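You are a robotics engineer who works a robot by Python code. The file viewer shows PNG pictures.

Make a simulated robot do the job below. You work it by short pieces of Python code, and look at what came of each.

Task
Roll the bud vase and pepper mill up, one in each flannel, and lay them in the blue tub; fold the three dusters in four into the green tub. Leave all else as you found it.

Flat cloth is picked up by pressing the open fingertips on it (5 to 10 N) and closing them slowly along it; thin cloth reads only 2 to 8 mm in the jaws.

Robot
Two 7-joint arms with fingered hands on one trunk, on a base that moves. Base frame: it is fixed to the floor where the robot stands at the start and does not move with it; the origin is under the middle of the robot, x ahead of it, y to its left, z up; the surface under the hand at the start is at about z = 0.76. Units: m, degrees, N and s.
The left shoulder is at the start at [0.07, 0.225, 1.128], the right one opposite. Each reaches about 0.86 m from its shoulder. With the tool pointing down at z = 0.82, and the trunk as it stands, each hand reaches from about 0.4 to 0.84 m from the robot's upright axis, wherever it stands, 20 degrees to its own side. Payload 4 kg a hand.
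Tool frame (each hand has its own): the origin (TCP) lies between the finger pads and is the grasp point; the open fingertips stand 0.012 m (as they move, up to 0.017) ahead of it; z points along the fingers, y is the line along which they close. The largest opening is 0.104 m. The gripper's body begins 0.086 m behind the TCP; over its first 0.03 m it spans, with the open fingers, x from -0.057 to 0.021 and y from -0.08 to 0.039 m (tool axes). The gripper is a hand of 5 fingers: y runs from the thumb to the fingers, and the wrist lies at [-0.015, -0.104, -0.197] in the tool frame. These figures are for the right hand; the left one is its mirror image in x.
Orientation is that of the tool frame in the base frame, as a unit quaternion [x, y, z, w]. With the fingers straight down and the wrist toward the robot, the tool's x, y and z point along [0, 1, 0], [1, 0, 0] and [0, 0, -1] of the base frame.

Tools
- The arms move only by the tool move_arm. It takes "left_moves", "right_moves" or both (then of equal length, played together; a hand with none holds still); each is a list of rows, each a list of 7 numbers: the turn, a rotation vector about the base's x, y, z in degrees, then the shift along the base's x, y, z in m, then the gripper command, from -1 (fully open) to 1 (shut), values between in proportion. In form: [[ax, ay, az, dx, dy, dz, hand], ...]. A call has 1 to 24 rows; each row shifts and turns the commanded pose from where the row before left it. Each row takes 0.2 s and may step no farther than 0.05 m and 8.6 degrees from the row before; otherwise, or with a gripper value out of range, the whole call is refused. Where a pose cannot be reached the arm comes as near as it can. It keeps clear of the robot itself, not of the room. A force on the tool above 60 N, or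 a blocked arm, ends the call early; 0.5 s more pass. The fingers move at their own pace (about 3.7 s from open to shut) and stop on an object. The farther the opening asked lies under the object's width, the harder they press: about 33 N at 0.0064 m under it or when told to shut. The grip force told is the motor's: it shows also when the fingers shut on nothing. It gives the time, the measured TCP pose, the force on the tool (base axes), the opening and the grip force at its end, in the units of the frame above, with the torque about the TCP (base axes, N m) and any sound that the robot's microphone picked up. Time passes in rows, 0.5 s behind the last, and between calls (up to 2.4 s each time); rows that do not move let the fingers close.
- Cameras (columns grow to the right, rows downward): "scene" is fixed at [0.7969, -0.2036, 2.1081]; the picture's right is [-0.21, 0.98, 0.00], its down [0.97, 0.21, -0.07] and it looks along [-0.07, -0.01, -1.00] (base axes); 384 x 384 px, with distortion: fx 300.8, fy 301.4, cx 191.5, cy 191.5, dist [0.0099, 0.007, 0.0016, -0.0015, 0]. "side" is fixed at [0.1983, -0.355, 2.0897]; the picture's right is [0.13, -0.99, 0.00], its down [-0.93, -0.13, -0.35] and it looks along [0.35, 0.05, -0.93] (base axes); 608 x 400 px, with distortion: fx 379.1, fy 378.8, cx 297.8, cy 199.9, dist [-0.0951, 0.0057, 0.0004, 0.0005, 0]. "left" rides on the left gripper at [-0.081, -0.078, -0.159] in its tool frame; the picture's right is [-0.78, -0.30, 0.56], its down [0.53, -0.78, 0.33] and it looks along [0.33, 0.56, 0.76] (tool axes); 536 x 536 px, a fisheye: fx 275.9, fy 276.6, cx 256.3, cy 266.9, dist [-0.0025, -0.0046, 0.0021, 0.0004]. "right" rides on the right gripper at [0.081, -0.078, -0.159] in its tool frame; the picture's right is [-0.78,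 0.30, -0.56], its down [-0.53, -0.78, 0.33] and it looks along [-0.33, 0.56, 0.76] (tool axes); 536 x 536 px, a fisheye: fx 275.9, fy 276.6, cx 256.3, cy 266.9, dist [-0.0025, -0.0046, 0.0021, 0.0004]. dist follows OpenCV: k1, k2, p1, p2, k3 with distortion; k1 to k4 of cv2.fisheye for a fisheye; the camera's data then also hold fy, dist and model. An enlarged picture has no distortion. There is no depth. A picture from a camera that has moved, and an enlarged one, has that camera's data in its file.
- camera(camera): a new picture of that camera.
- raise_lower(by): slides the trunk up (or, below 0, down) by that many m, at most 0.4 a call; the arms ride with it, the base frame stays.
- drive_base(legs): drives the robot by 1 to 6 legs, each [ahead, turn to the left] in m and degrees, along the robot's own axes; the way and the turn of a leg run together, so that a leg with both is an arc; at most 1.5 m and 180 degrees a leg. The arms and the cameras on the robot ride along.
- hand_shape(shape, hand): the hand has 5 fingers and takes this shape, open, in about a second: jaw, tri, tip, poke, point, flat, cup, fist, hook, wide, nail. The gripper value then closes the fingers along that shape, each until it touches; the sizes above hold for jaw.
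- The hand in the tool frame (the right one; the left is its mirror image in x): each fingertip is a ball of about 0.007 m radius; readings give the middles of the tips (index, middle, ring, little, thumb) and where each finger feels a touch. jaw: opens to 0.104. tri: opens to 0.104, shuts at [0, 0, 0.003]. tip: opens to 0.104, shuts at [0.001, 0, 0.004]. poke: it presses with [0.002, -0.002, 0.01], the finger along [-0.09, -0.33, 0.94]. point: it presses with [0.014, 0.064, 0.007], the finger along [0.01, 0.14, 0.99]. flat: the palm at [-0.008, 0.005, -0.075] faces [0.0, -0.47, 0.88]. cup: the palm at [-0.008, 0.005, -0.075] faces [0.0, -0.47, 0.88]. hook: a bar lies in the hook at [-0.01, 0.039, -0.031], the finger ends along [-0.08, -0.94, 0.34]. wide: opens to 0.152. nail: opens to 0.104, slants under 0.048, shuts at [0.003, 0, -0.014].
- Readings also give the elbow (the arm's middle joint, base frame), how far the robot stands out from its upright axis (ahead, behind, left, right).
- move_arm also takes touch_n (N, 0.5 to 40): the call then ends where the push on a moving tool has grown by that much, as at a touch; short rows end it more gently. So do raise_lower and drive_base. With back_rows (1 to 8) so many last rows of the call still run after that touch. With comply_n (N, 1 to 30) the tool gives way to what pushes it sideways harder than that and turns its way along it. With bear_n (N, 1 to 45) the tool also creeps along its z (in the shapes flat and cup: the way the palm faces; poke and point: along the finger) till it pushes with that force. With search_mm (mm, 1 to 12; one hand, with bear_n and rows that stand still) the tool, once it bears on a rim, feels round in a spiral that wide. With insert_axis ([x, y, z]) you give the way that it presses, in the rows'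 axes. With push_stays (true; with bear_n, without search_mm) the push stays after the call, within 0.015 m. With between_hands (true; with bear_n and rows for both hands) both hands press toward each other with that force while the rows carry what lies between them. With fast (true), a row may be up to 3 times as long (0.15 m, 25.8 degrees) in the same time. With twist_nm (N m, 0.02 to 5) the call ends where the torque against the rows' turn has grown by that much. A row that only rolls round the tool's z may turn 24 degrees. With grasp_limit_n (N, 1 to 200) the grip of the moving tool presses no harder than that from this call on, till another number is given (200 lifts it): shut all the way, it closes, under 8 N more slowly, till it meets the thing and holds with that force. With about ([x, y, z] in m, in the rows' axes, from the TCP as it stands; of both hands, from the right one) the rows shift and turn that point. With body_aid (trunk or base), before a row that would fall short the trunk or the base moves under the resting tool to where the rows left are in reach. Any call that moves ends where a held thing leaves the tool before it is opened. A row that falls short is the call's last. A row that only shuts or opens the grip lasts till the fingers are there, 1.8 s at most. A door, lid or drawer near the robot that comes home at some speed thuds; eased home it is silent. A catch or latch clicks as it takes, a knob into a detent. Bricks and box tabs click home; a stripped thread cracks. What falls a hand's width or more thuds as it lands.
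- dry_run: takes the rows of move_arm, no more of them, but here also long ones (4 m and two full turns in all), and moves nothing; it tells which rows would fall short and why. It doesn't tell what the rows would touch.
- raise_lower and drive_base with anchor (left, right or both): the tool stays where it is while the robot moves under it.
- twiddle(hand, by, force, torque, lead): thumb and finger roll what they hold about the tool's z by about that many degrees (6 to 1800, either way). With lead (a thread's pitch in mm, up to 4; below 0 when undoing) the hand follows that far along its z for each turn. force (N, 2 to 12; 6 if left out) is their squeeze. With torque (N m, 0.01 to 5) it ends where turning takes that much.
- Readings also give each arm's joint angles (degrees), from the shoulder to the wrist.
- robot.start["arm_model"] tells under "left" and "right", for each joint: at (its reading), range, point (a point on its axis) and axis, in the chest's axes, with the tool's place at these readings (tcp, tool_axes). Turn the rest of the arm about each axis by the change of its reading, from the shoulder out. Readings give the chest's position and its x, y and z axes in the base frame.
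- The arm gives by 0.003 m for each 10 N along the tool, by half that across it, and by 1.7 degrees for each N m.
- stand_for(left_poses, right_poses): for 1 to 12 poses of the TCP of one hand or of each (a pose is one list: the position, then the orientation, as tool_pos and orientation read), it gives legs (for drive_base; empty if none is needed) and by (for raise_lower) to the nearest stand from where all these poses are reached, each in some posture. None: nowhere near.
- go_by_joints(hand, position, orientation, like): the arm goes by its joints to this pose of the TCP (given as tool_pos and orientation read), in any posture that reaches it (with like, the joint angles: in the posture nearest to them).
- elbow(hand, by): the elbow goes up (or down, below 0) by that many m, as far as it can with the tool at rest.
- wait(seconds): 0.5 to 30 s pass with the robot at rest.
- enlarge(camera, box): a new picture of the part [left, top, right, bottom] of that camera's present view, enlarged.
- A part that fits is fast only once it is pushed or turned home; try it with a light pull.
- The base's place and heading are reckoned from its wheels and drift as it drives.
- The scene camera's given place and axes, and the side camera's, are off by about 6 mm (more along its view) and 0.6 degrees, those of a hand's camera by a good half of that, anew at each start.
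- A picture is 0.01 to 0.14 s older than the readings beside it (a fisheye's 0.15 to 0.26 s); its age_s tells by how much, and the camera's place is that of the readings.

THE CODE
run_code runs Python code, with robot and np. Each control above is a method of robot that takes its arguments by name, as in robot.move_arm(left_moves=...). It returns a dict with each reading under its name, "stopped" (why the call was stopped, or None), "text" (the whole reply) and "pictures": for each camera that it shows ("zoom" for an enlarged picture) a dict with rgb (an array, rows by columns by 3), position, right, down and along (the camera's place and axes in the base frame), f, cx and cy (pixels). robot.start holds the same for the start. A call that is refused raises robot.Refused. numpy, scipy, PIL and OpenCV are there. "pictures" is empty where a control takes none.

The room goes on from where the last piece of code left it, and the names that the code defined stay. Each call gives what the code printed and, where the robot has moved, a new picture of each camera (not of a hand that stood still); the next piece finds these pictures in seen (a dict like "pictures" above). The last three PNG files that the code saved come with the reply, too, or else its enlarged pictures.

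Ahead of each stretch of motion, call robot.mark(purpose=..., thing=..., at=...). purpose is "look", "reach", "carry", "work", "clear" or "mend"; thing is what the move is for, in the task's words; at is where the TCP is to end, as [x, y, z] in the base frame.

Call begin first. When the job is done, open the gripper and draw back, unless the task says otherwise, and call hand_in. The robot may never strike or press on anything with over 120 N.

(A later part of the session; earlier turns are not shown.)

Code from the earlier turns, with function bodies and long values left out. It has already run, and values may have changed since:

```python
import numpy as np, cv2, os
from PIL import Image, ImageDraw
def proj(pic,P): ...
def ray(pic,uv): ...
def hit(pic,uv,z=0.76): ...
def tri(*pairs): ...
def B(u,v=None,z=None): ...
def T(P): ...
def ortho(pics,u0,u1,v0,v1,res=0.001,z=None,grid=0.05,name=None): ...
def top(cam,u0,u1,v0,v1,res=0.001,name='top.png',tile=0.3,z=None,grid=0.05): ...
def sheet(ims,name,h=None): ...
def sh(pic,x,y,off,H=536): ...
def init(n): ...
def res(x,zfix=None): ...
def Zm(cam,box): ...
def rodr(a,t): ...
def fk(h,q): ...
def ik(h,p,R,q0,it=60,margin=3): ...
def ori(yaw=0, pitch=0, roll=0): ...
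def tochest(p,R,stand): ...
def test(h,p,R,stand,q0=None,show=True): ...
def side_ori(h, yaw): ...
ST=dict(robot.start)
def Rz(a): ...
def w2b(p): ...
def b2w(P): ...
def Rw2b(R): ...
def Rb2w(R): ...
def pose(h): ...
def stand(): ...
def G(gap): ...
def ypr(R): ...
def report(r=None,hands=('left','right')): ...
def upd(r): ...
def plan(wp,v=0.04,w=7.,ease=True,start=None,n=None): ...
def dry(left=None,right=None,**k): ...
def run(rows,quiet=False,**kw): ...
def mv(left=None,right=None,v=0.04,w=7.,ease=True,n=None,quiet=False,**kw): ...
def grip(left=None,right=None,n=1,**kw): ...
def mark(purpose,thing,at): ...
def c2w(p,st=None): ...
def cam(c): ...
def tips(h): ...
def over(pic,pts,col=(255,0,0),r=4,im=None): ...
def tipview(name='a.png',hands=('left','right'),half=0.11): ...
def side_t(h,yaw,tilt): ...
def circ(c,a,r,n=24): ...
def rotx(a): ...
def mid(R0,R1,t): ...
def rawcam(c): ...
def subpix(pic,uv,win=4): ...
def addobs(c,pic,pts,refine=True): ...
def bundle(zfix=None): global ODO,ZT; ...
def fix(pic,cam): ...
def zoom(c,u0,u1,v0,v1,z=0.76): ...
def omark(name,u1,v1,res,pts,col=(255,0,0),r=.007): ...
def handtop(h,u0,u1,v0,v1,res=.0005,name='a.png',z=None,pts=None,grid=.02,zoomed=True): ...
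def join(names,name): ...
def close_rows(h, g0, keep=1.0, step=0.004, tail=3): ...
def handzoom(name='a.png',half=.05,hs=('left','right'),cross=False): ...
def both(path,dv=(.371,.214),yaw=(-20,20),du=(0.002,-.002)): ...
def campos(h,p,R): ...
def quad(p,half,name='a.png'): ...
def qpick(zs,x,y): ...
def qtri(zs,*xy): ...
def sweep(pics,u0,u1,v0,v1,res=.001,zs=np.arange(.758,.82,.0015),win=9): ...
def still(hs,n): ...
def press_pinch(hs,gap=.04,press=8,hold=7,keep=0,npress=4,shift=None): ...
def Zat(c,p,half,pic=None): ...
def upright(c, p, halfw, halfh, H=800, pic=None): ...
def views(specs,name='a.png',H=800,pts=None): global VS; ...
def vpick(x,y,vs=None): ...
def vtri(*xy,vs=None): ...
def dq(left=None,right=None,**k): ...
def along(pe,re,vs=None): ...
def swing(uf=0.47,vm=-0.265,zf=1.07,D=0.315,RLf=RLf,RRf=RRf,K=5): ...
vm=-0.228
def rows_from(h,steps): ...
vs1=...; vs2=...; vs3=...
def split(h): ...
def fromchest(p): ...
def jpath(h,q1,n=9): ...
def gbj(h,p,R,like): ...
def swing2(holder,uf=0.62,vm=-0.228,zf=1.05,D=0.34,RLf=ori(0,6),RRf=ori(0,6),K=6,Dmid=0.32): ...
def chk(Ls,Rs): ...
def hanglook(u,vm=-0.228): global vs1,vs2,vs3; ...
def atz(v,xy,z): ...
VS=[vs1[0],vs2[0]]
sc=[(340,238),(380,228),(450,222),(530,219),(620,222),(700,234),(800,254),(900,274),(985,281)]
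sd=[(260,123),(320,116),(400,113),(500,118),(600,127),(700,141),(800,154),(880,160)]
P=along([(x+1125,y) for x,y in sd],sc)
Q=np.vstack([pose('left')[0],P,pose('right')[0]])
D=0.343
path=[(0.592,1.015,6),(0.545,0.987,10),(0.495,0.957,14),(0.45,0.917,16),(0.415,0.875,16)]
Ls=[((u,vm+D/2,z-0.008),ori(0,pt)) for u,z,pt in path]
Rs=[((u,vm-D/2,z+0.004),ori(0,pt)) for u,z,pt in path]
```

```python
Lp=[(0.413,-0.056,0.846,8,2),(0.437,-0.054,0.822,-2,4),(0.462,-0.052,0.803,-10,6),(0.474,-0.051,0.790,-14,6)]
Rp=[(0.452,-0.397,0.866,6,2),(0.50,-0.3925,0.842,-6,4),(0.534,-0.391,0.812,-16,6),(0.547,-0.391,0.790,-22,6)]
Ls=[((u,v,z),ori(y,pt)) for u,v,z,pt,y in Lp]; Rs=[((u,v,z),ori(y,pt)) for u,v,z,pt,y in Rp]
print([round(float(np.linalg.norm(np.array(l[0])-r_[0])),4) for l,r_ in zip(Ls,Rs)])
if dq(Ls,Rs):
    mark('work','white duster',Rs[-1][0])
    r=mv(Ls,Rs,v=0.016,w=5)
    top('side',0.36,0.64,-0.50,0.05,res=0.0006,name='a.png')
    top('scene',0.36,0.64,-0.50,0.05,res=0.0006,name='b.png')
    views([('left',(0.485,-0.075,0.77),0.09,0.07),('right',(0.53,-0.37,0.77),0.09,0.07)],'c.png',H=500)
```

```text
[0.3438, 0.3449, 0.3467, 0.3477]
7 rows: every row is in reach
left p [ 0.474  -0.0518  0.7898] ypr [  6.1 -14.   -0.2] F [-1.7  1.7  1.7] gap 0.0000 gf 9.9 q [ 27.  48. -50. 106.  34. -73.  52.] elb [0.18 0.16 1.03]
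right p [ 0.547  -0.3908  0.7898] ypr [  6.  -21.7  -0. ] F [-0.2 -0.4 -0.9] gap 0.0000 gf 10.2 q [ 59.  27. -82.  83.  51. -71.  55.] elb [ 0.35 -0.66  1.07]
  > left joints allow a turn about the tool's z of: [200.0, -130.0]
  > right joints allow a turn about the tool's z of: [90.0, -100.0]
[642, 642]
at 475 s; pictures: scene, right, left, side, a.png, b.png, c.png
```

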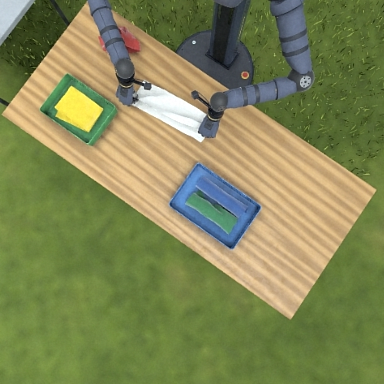

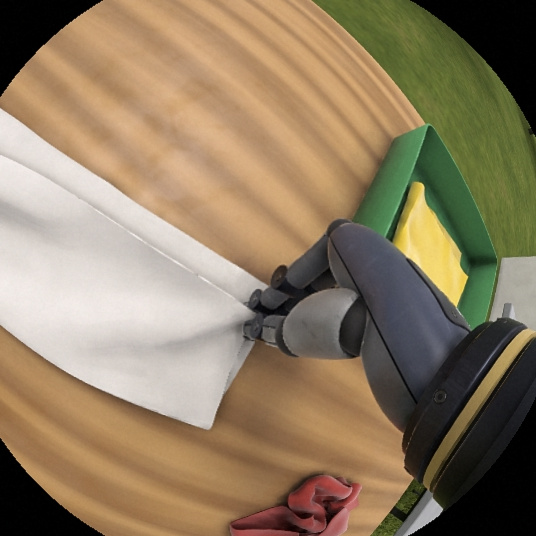

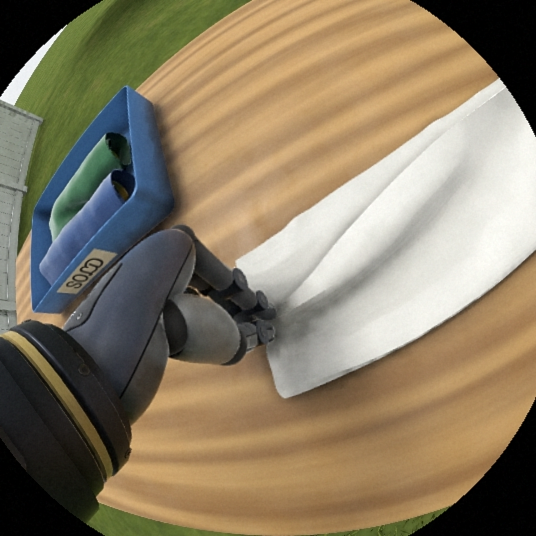

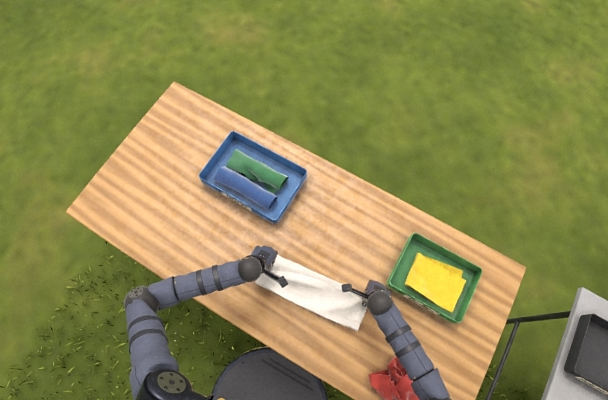

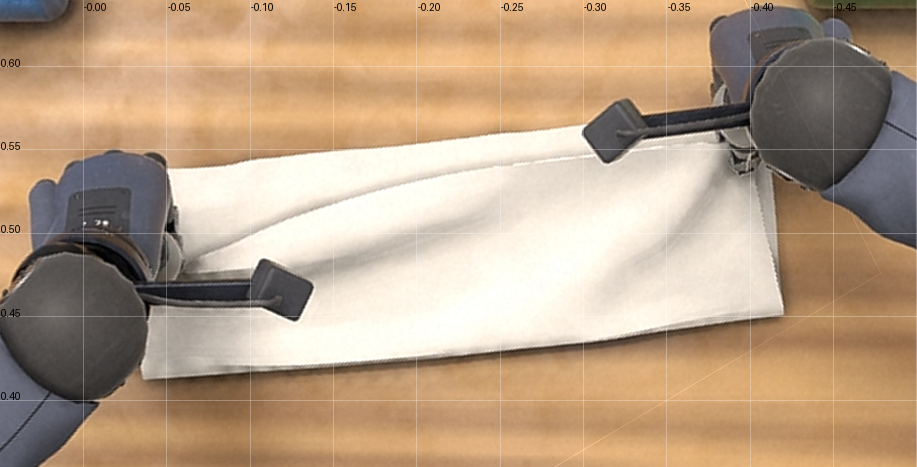

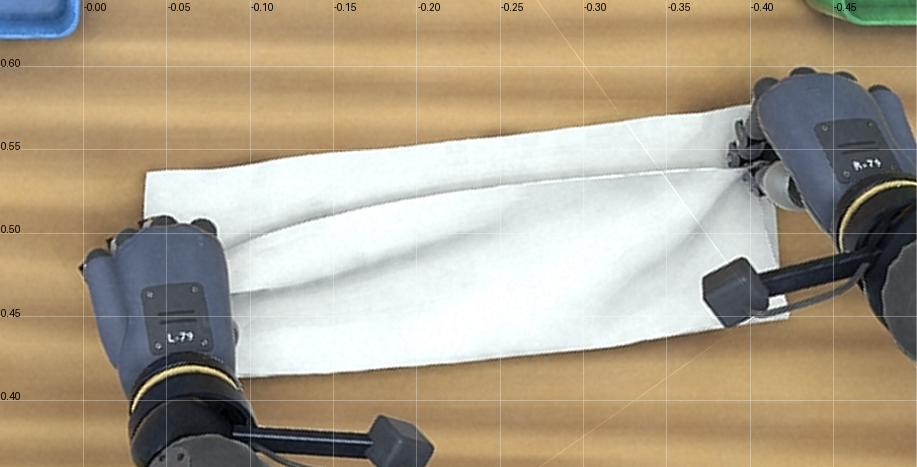

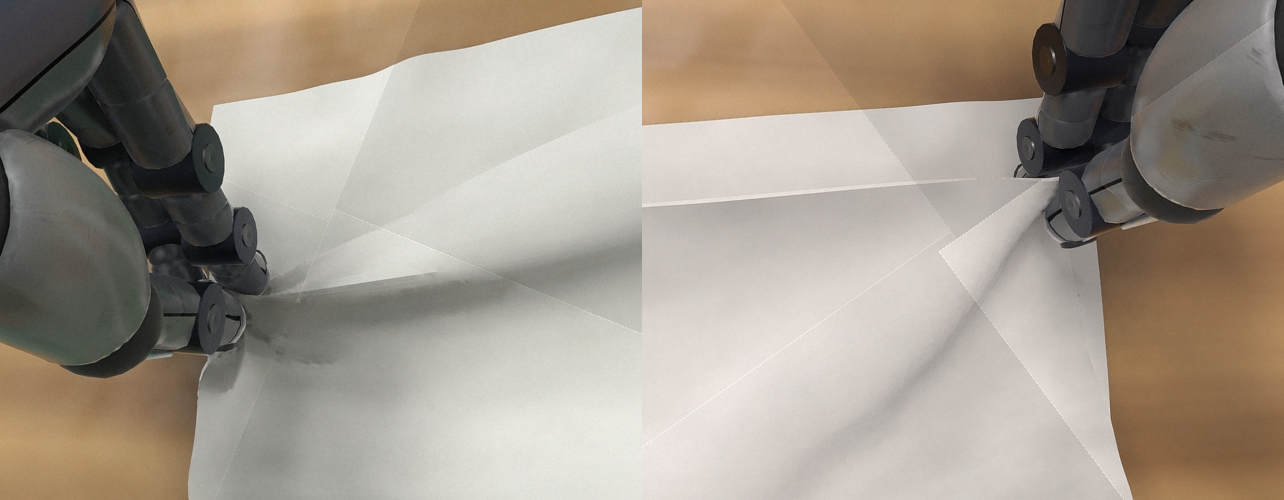

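```python
def enh(name,lo=None,hi=None):
    a=np.array(Image.open(name).convert('RGB')); g=cv2.cvtColor(a,cv2.COLOR_RGB2GRAY)
    g=cv2.createCLAHE(clipLimit=6,tileGridSize=(8,4)).apply(cv2.GaussianBlur(g,(0,0),1)); Image.fromarray(g).save(name)
views([('left',(0.487,-0.075,0.775),0.05,0.04),('right',(0.49,-0.10,0.775),0.07,0.04)],'a.png',H=600); enh('a.png')
views([('scene',(0.49,-0.12,0.775),0.09,0.06),('side',(0.49,-0.12,0.775),0.09,0.06)],'b.png',H=500); enh('b.png')
```

```text
[750, 1050]
[750, 750]
at 475 s; pictures: a.png, b.png
```

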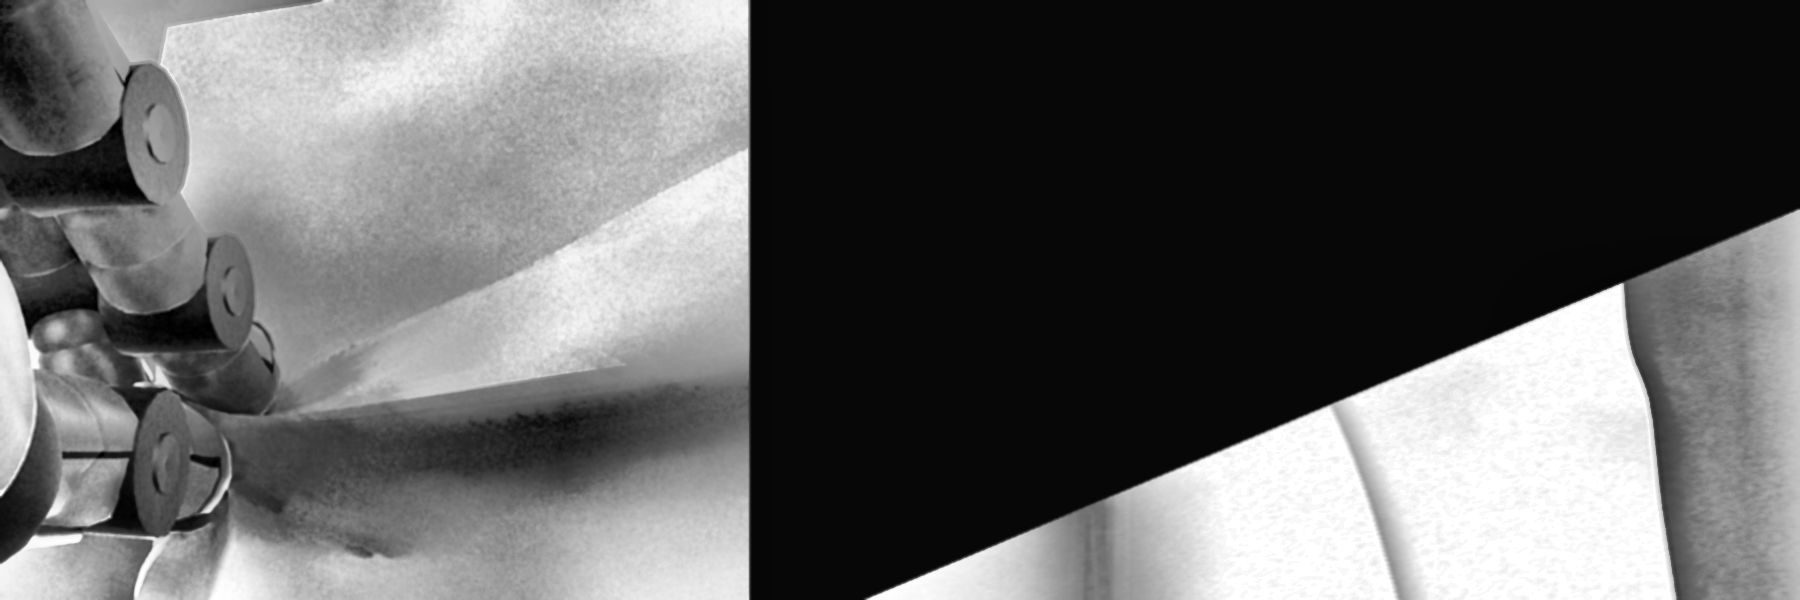

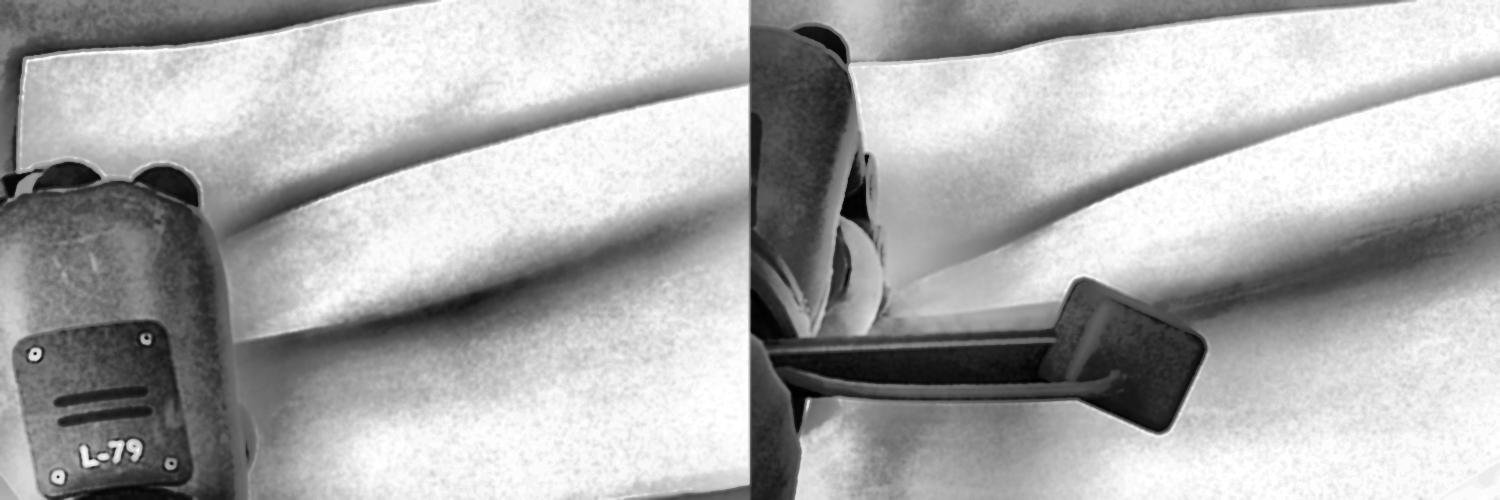

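```python
pR,_=pose('right')
mark('work','white duster',(0.49,-0.05,0.777))
r=mv(left=[((0.466,-0.052,0.7775),ori(6,6))],right=[(pR+[0.002,0,-0.003],None)],n=4,quiet=True)
report(r,['left']); print(tips('left')[:,2])
views([('left',(0.48,-0.07,0.77),0.05,0.04),('scene',(0.49,-0.10,0.77),0.08,0.06)],'a.png',H=600); enh('a.png')
```

```text
left p [ 0.4664 -0.0516  0.7791] ypr [6.1 6.1 0. ] F [-1.4  0.6  3.3] gap 0.0000 gf 9.9 q [ 13.  51. -49. 114.   3. -60.  67.] elb [0.12 0.17 1.02]
  > left joints allow a turn about the tool's z of: [50.0, -110.0]
  > right joints allow a turn about the tool's z of: [90.0, -90.0]
[0.7741 0.7756 0.7774 0.7926 0.7742]
[750, 800]
at 476 s; pictures: scene, left, side, a.png
```

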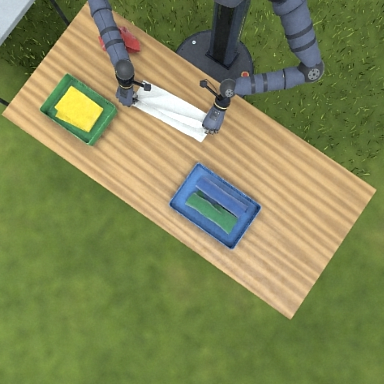

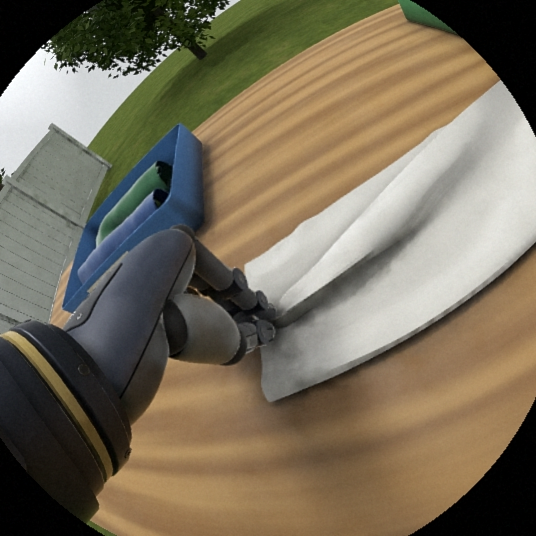

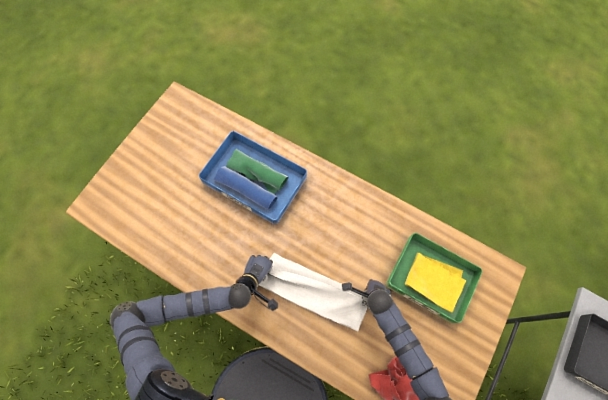

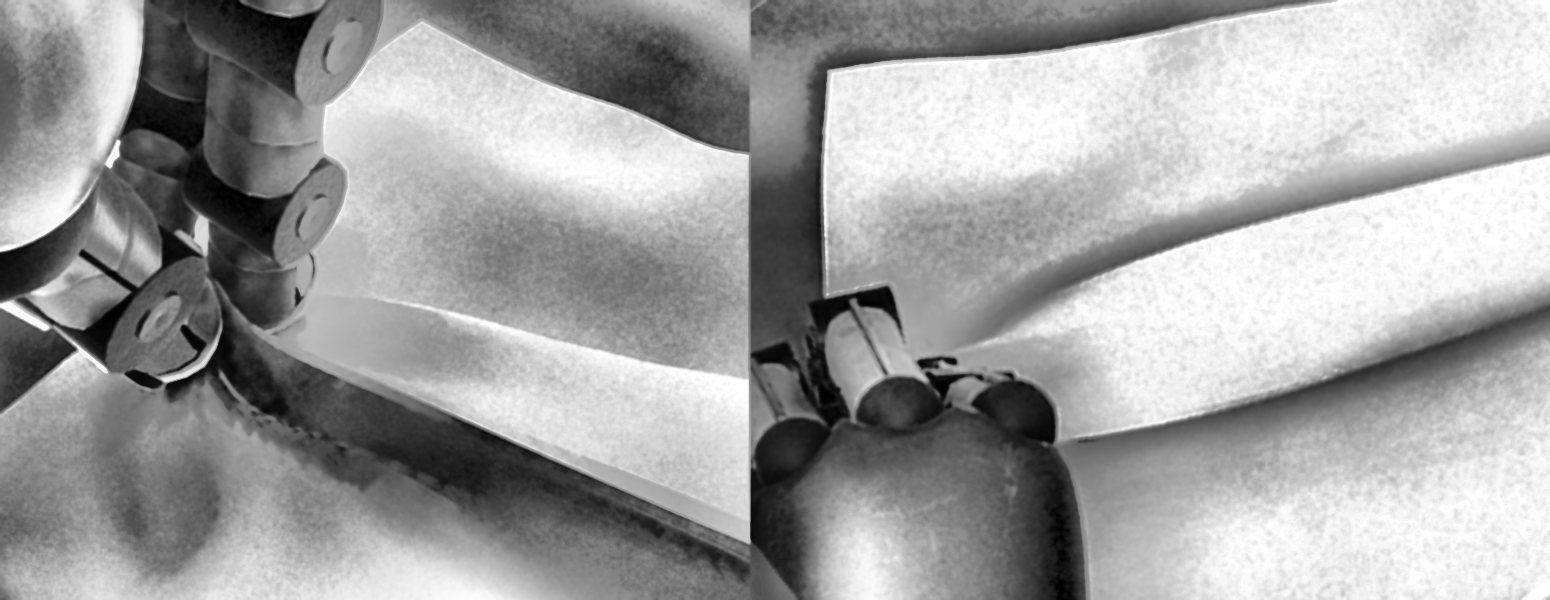

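```python
pL,_=pose('left'); pR,_=pose('right')
N=9; Lw=[]; Rw=[]
for k in range(1,N+1):
    gp=0.012+(0.046-0.012)*(k-1)/(N-1)
    Lw.append((pL+np.array([np.cos(np.radians(6)),np.sin(np.radians(6)),0])*gp/2+[0,0,-0.003*min(1,k/3)],ori(6,6-3*k/N),G(gp)))
    Rw.append((pR+[0.008*k/N,0,0.002*k/N],ori(6,-22+10*k/N),G(0.035)))
r=mv(Lw,Rw,n=N,ease=False)
print(tips('left'))
views([('left',(0.49,-0.07,0.77),0.06,0.05),('scene',(0.49,-0.10,0.77),0.08,0.06)],'a.png',H=600); enh('a.png')
```

```text
left p [ 0.4891 -0.0488  0.775 ] ypr [ 6.   2.6 -0.1] F [-0.6 -0.4  0.4] gap 0.0482 gf 0.0 q [ 18.  49. -49. 109.  11. -60.  62.] elb [0.15 0.16 1.02]
right p [ 0.5567 -0.3901  0.7886] ypr [  5.9 -12.    0.2] F [-0.2 -0.3 -1.5] gap 0.0352 gf 0.0 q [ 57.  30. -83.  88.  39. -67.  62.] elb [ 0.34 -0.67  1.07]
  > left joints allow a turn about the tool's z of: [220.0, -110.0]
  > right joints allow a turn about the tool's z of: [110.0, -110.0]
[[ 0.5199 -0.0515  0.7731]
 [ 0.5182 -0.0343  0.7724]
 [ 0.5167 -0.0176  0.7758]
 [ 0.5166 -0.0029  0.7878]
 [ 0.4552 -0.0529  0.7697]]
[720, 800]
at 479 s; pictures: scene, right, left, side, a.png
```

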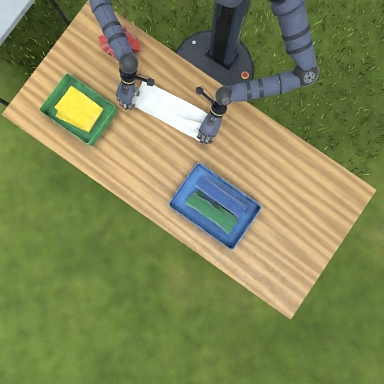

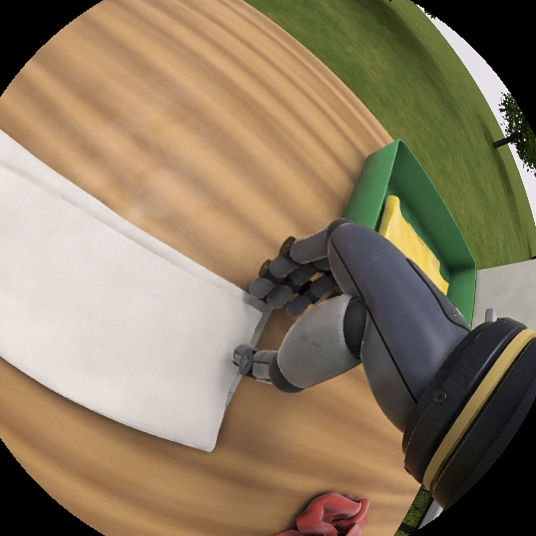

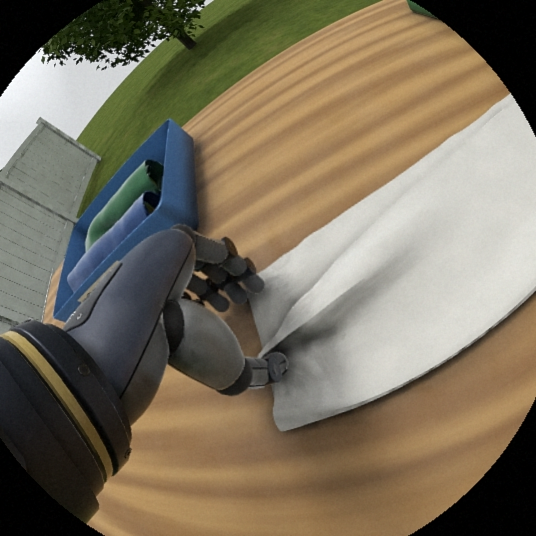

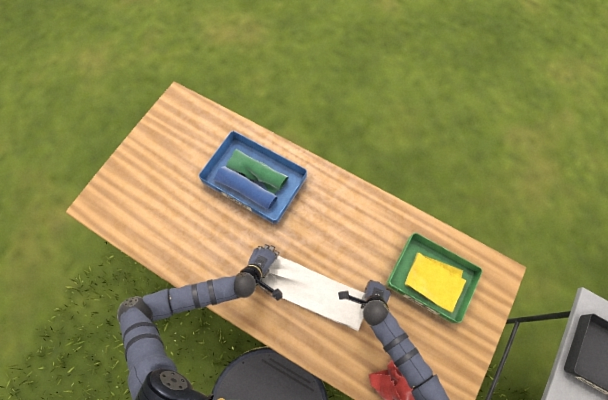

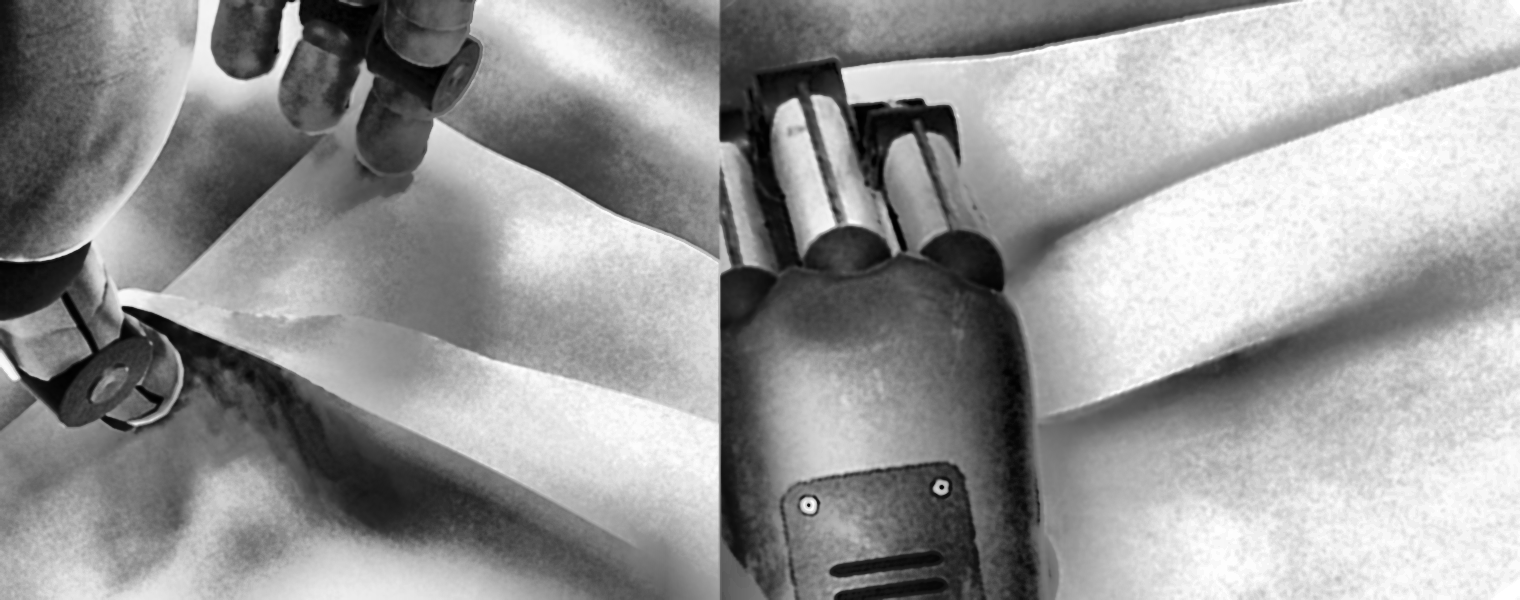

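```python
pL,_=pose('left'); pR,_=pose('right')
mark('mend','white duster',(0.48,-0.05,0.815))
rows=close_rows('left',0.046,keep=-0.9,step=.005); n=len(rows)
rows[:2,5]+=0.0005
Rrows=plan({'right':[(pR+[0.012,0,0.025],ori(6,-4),G(0.035)),(pR+[0.005,-0.01,0.10],ori(15,0),G(0.05))]},n=n)['right']
r=run({'left':rows,'right':Rrows},grasp_limit_n=10)
print(ST['left_fingertips'])
pL,_=pose('left')
r=mv(left=[(pL+[0.002,0,0.018],ori(6,15)),(pL+[0.008,0,0.045],ori(6,42))],v=0.012,w=6)
views([('left',(0.49,-0.07,0.79),0.06,0.05),('scene',(0.49,-0.08,0.79),0.07,0.06)],'a.png',H=600)
views([('right',(0.49,-0.07,0.79),0.07,0.05),('side',(0.49,-0.08,0.79),0.07,0.06)],'b.png',H=600)
```

```text
left p [ 0.4682 -0.0511  0.7761] ypr [ 6.   2.6 -0.1] F [-1.6 -0.4  0.6] gap 0.0000 gf 10.1 q [ 16.  51. -50. 113.   9. -61.  64.] elb [0.13 0.17 1.02]
right p [ 0.562  -0.4007  0.8891] ypr [15.1  0.2 -0.2] F [ 0.4  0.2 -0.9] gap 0.0497 gf 0.1 q [ 63.  40. -82. 106.  36. -66.  60.] elb [ 0.33 -0.72  1.11]
  > left joints allow a turn about the tool's z of: [50.0, -80.0]
  > right joints allow a turn about the tool's z of: [130.0, -200.0]
[[-0.0055, 0.0057, 0.0051], [0.011, 0.005, 0.0046], [0.0269, -0.0003, 0.001], [0.0426, 0.0023, -0.012], [0.0006, -0.007, 0.004]]
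left p [ 0.4759 -0.0511  0.8201] ypr [ 5.7 42.   0.4] F [-3.4  0.6 -1.8] gap 0.0000 gf 10.4 q [ -5.  47. -43. 113. -59. -51. 100.] elb [0.05 0.15 0.99]
  > left joints allow a turn about the tool's z of: [110.0, -130.0]
[719, 700]
[840, 700]
at 484 s; pictures: scene, right, left, side, a.png, b.png
```

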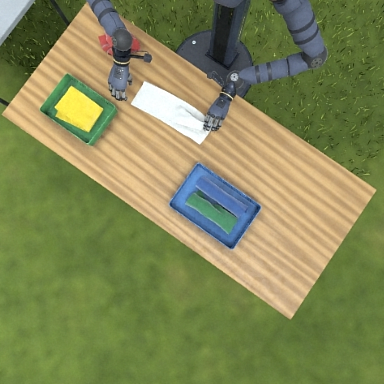

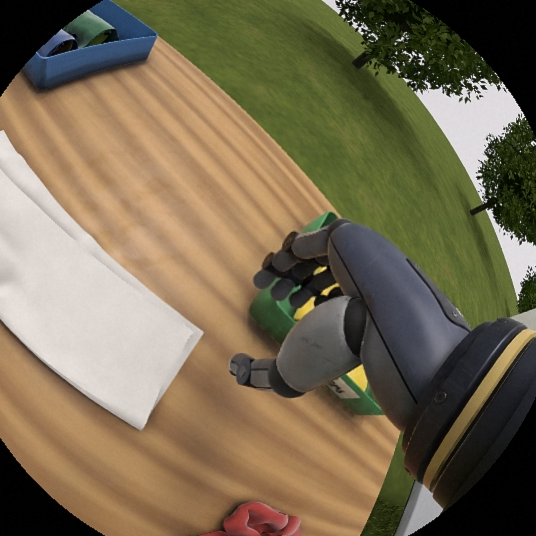

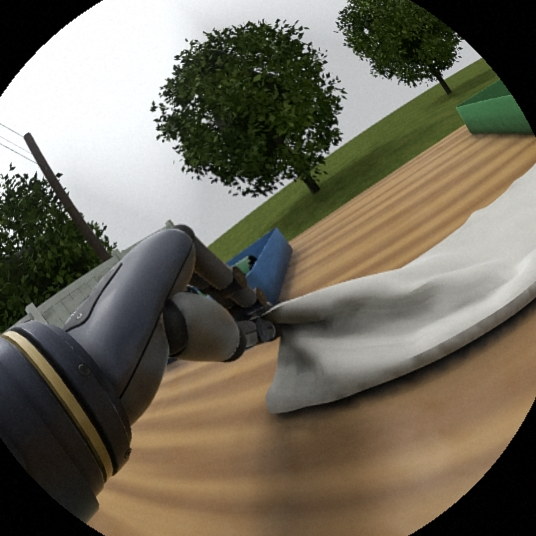

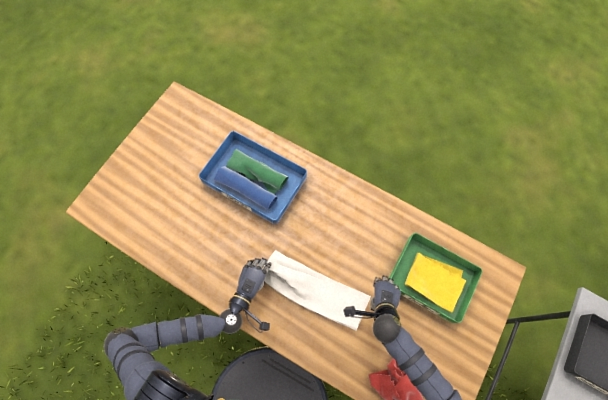

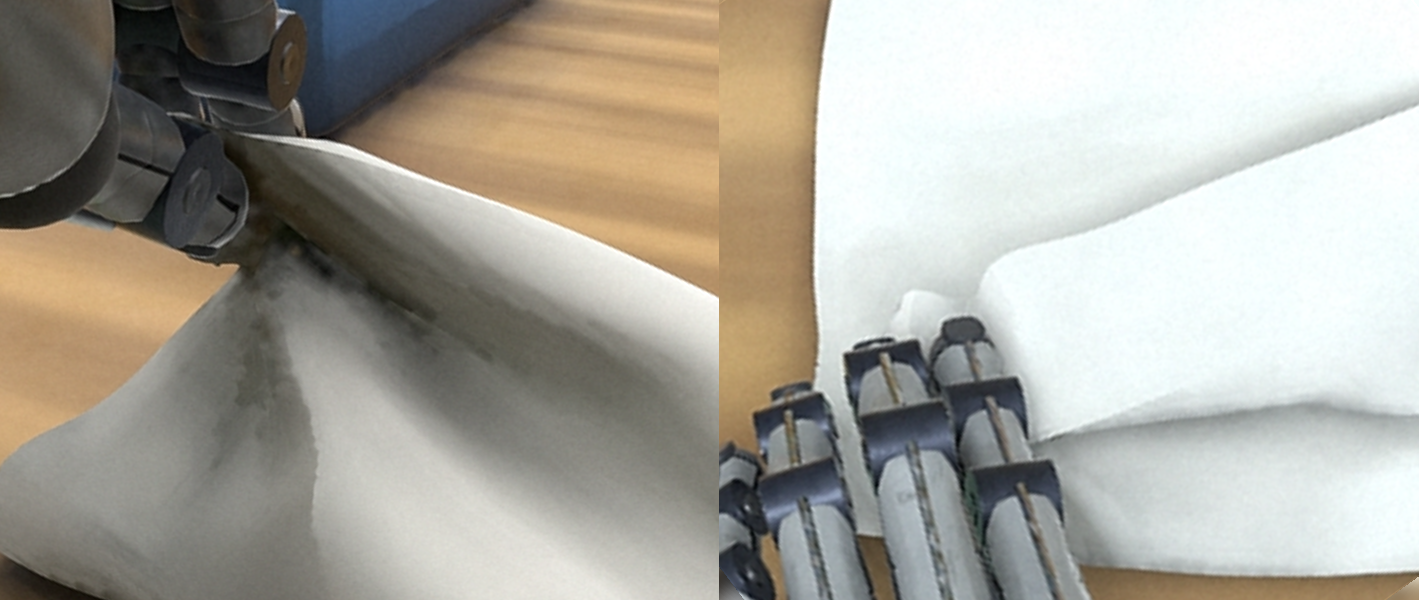

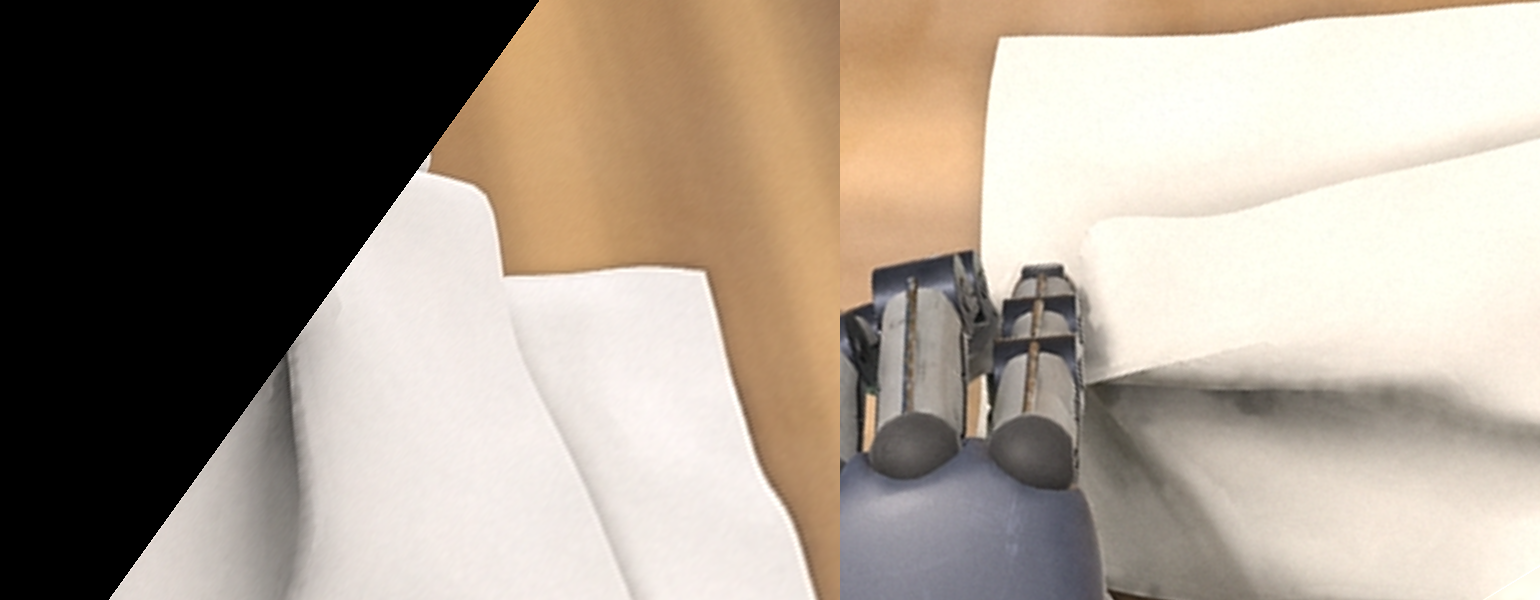

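```python
Lw=[((0.495,-0.048,0.805),ori(6,45)),((0.505,-0.046,0.793),ori(6,46)),((0.500,-0.046,0.783),ori(6,46))]
if dq(Lw):
    mark('mend','white duster',Lw[-1][0])
    r=mv(Lw,v=0.008)
    views([('scene',(0.50,-0.08,0.77),0.07,0.06),('side',(0.50,-0.08,0.77),0.07,0.06)],'a.png',H=600); enh('a.png')
```

```text
2 rows: every row is in reach
left p [ 0.4999 -0.0457  0.7836] ypr [ 6.  45.9 -0.1] F [-3.6  0.3 -1.6] gap 0.0000 gf 9.9 q [ -3.  42. -44. 101. -72. -47. 112.] elb [0.06 0.13 0.97]
  > left joints allow a turn about the tool's z of: [120.0, -130.0]
[700, 700]
at 487 s; pictures: scene, left, side, a.png
```

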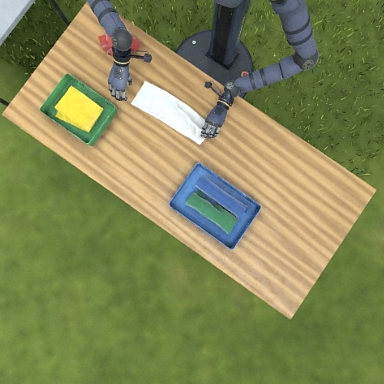

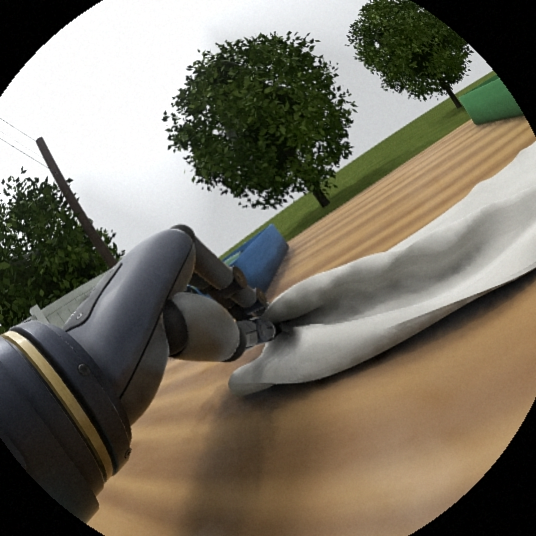

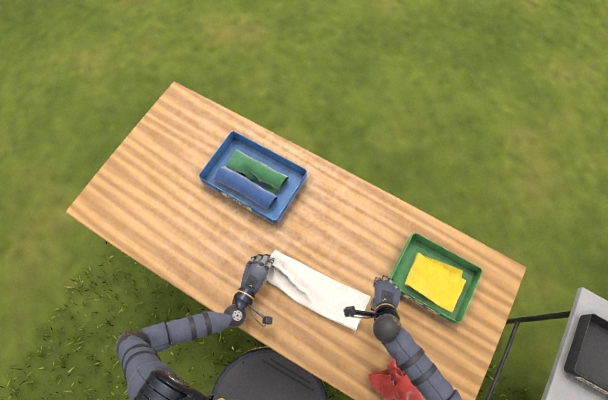

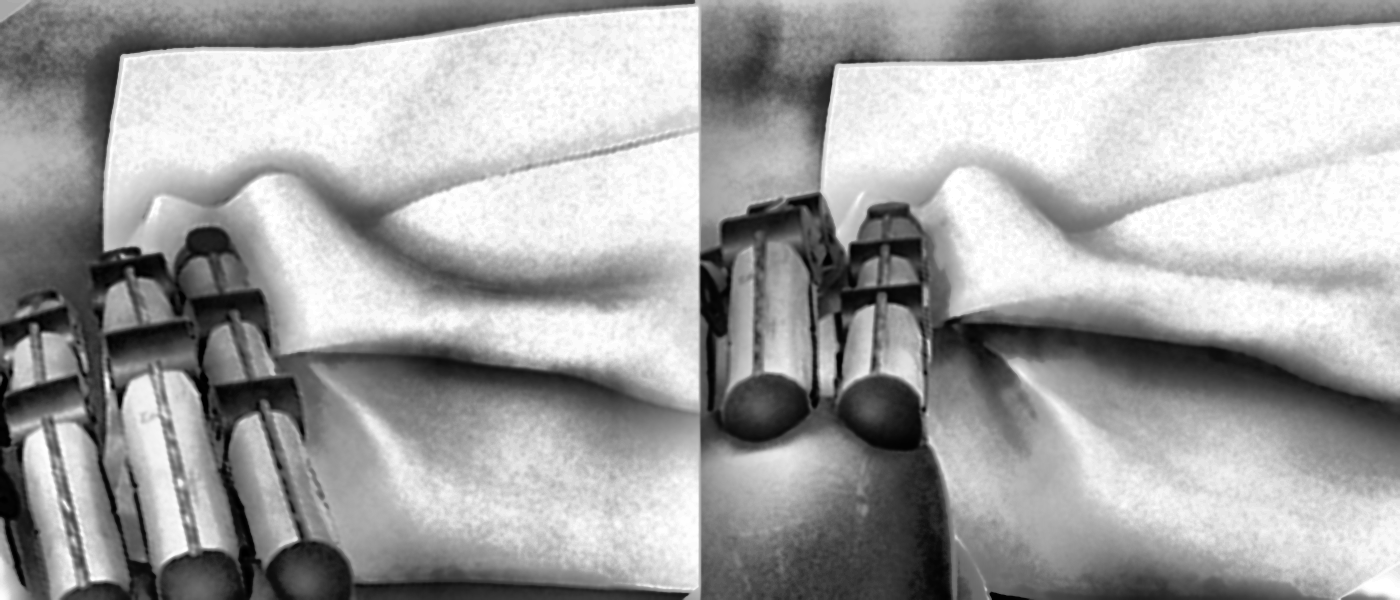

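```python
pL,RL=pose('left'); g=G(0.025)
mark('clear','white duster',(0.50,0.10,0.93))
r=mv(left=[(pL+RL[:,1]*0.011,None,g)],n=5,quiet=True)
p1=pL+RL[:,1]*0.011-RL[:,2]*0.035
r=mv(left=[(p1,ori(6,42),g),((0.47,0.02,0.89),ori(-10,25),g),((0.47,0.08,0.92),ori(-25,15),g)],v=0.028)
top('side',0.38,0.62,-0.46,0.0,res=0.0005,name='a.png')
top('scene',0.38,0.62,-0.46,0.0,res=0.0005,name='b.png'); enh('b.png')
views([('left',(0.49,-0.10,0.77),0.11,0.07)],'c.png',H=600)
```

```text
left p [0.4698 0.0805 0.9204] ypr [-25.1  15.5   0.3] F [-1.6  0.3  0. ] gap 0.0264 gf 0.0 q [ 16.  91. -45. 113.  87. -11.  -9.] elb [0.07 0.25 1.22]
  > left joints allow a turn about the tool's z of: [0.0, 0.0]
[942]
at 491 s; pictures: scene, left, side, a.png, b.png, c.png
```

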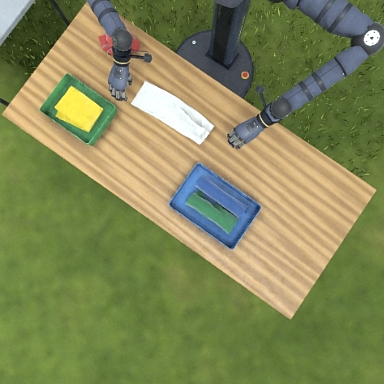

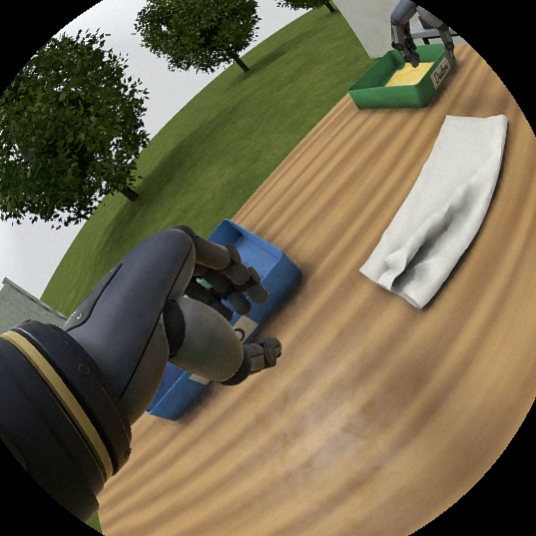

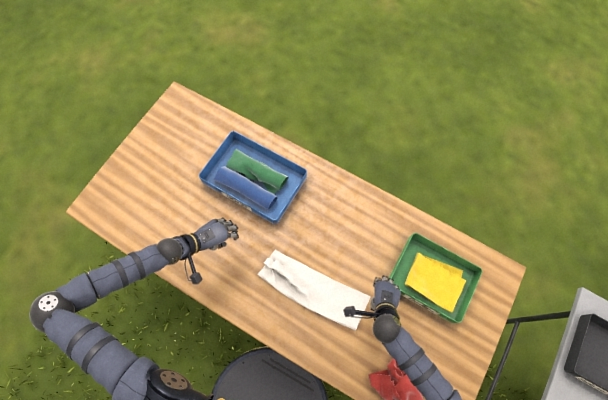

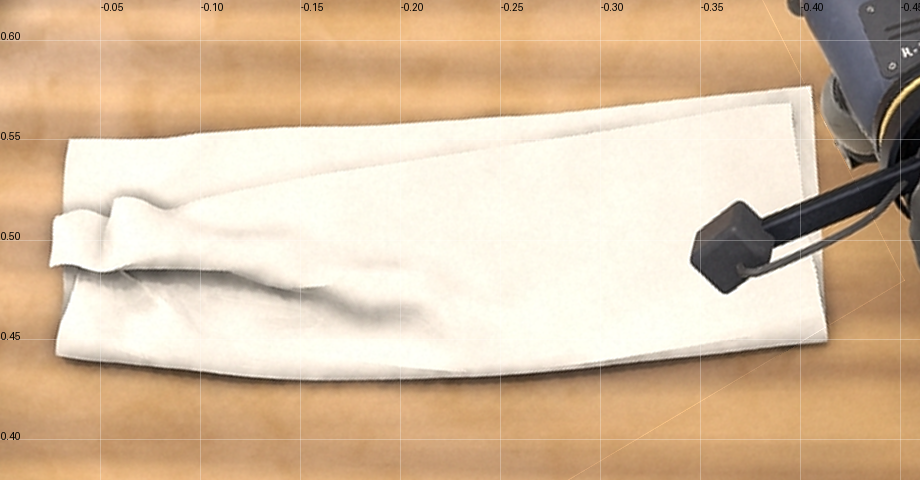

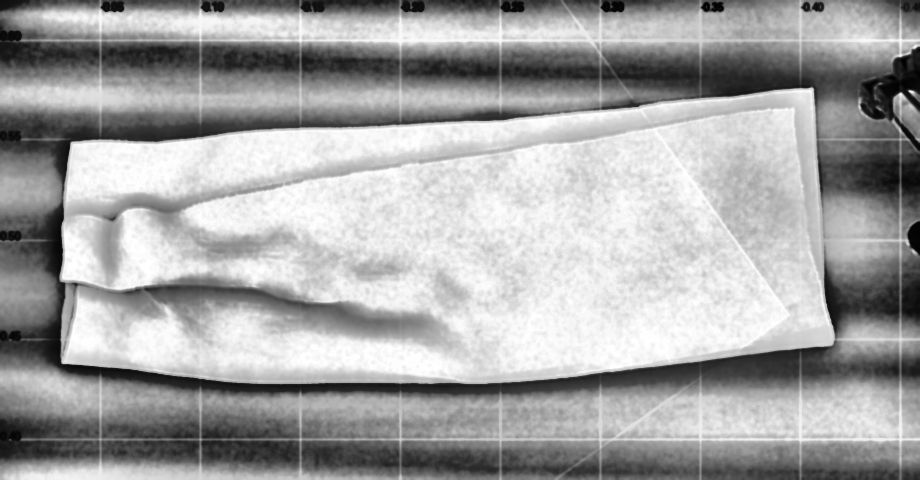

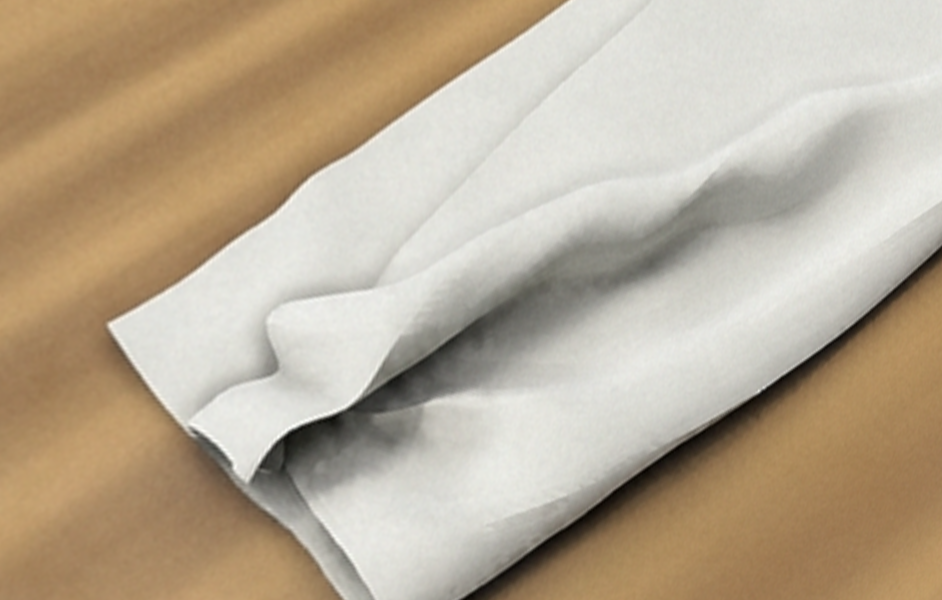

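```python
g=G(0.026)
Lw=[((0.483,-0.03,0.85),ori(-3,5),g),((0.485,-0.056,0.805),ori(4,3),g),((0.485,-0.056,0.777),ori(4,3),g)]
if dq(Lw):
    mark('mend','white duster',Lw[-1][0])
    r=mv(Lw,v=0.02,quiet=True)
    r=run(still(['left'],3),bear_n=6)
    split('left'); print(tips('left'))
    views([('left',(0.49,-0.06,0.77),0.06,0.05)],'a.png',H=600)
```

```text
7 rows: every row is in reach
left p [ 0.4853 -0.0567  0.7738] ypr [ 4.   2.7 -0.1] F [-2.8  1.1  3.1] gap 0.0266 gf 0.0 q [ 16.  48. -47. 110.  11. -60.  58.] elb [0.14 0.15 1.01]
  > left joints allow a turn about the tool's z of: [220.0, -110.0]
F [-2.8  1.1  3.1] torque tool [-0.228 -0.012 -0.11 ] touch [True, False, False, False, False] gap 0.0266
[[ 0.5058 -0.0613  0.7705]
 [ 0.504  -0.0443  0.7706]
 [ 0.5026 -0.0269  0.7755]
 [ 0.5043 -0.0132  0.7871]
 [ 0.4643 -0.0579  0.7696]]
[719]
at 495 s; pictures: scene, left, side, a.png
```

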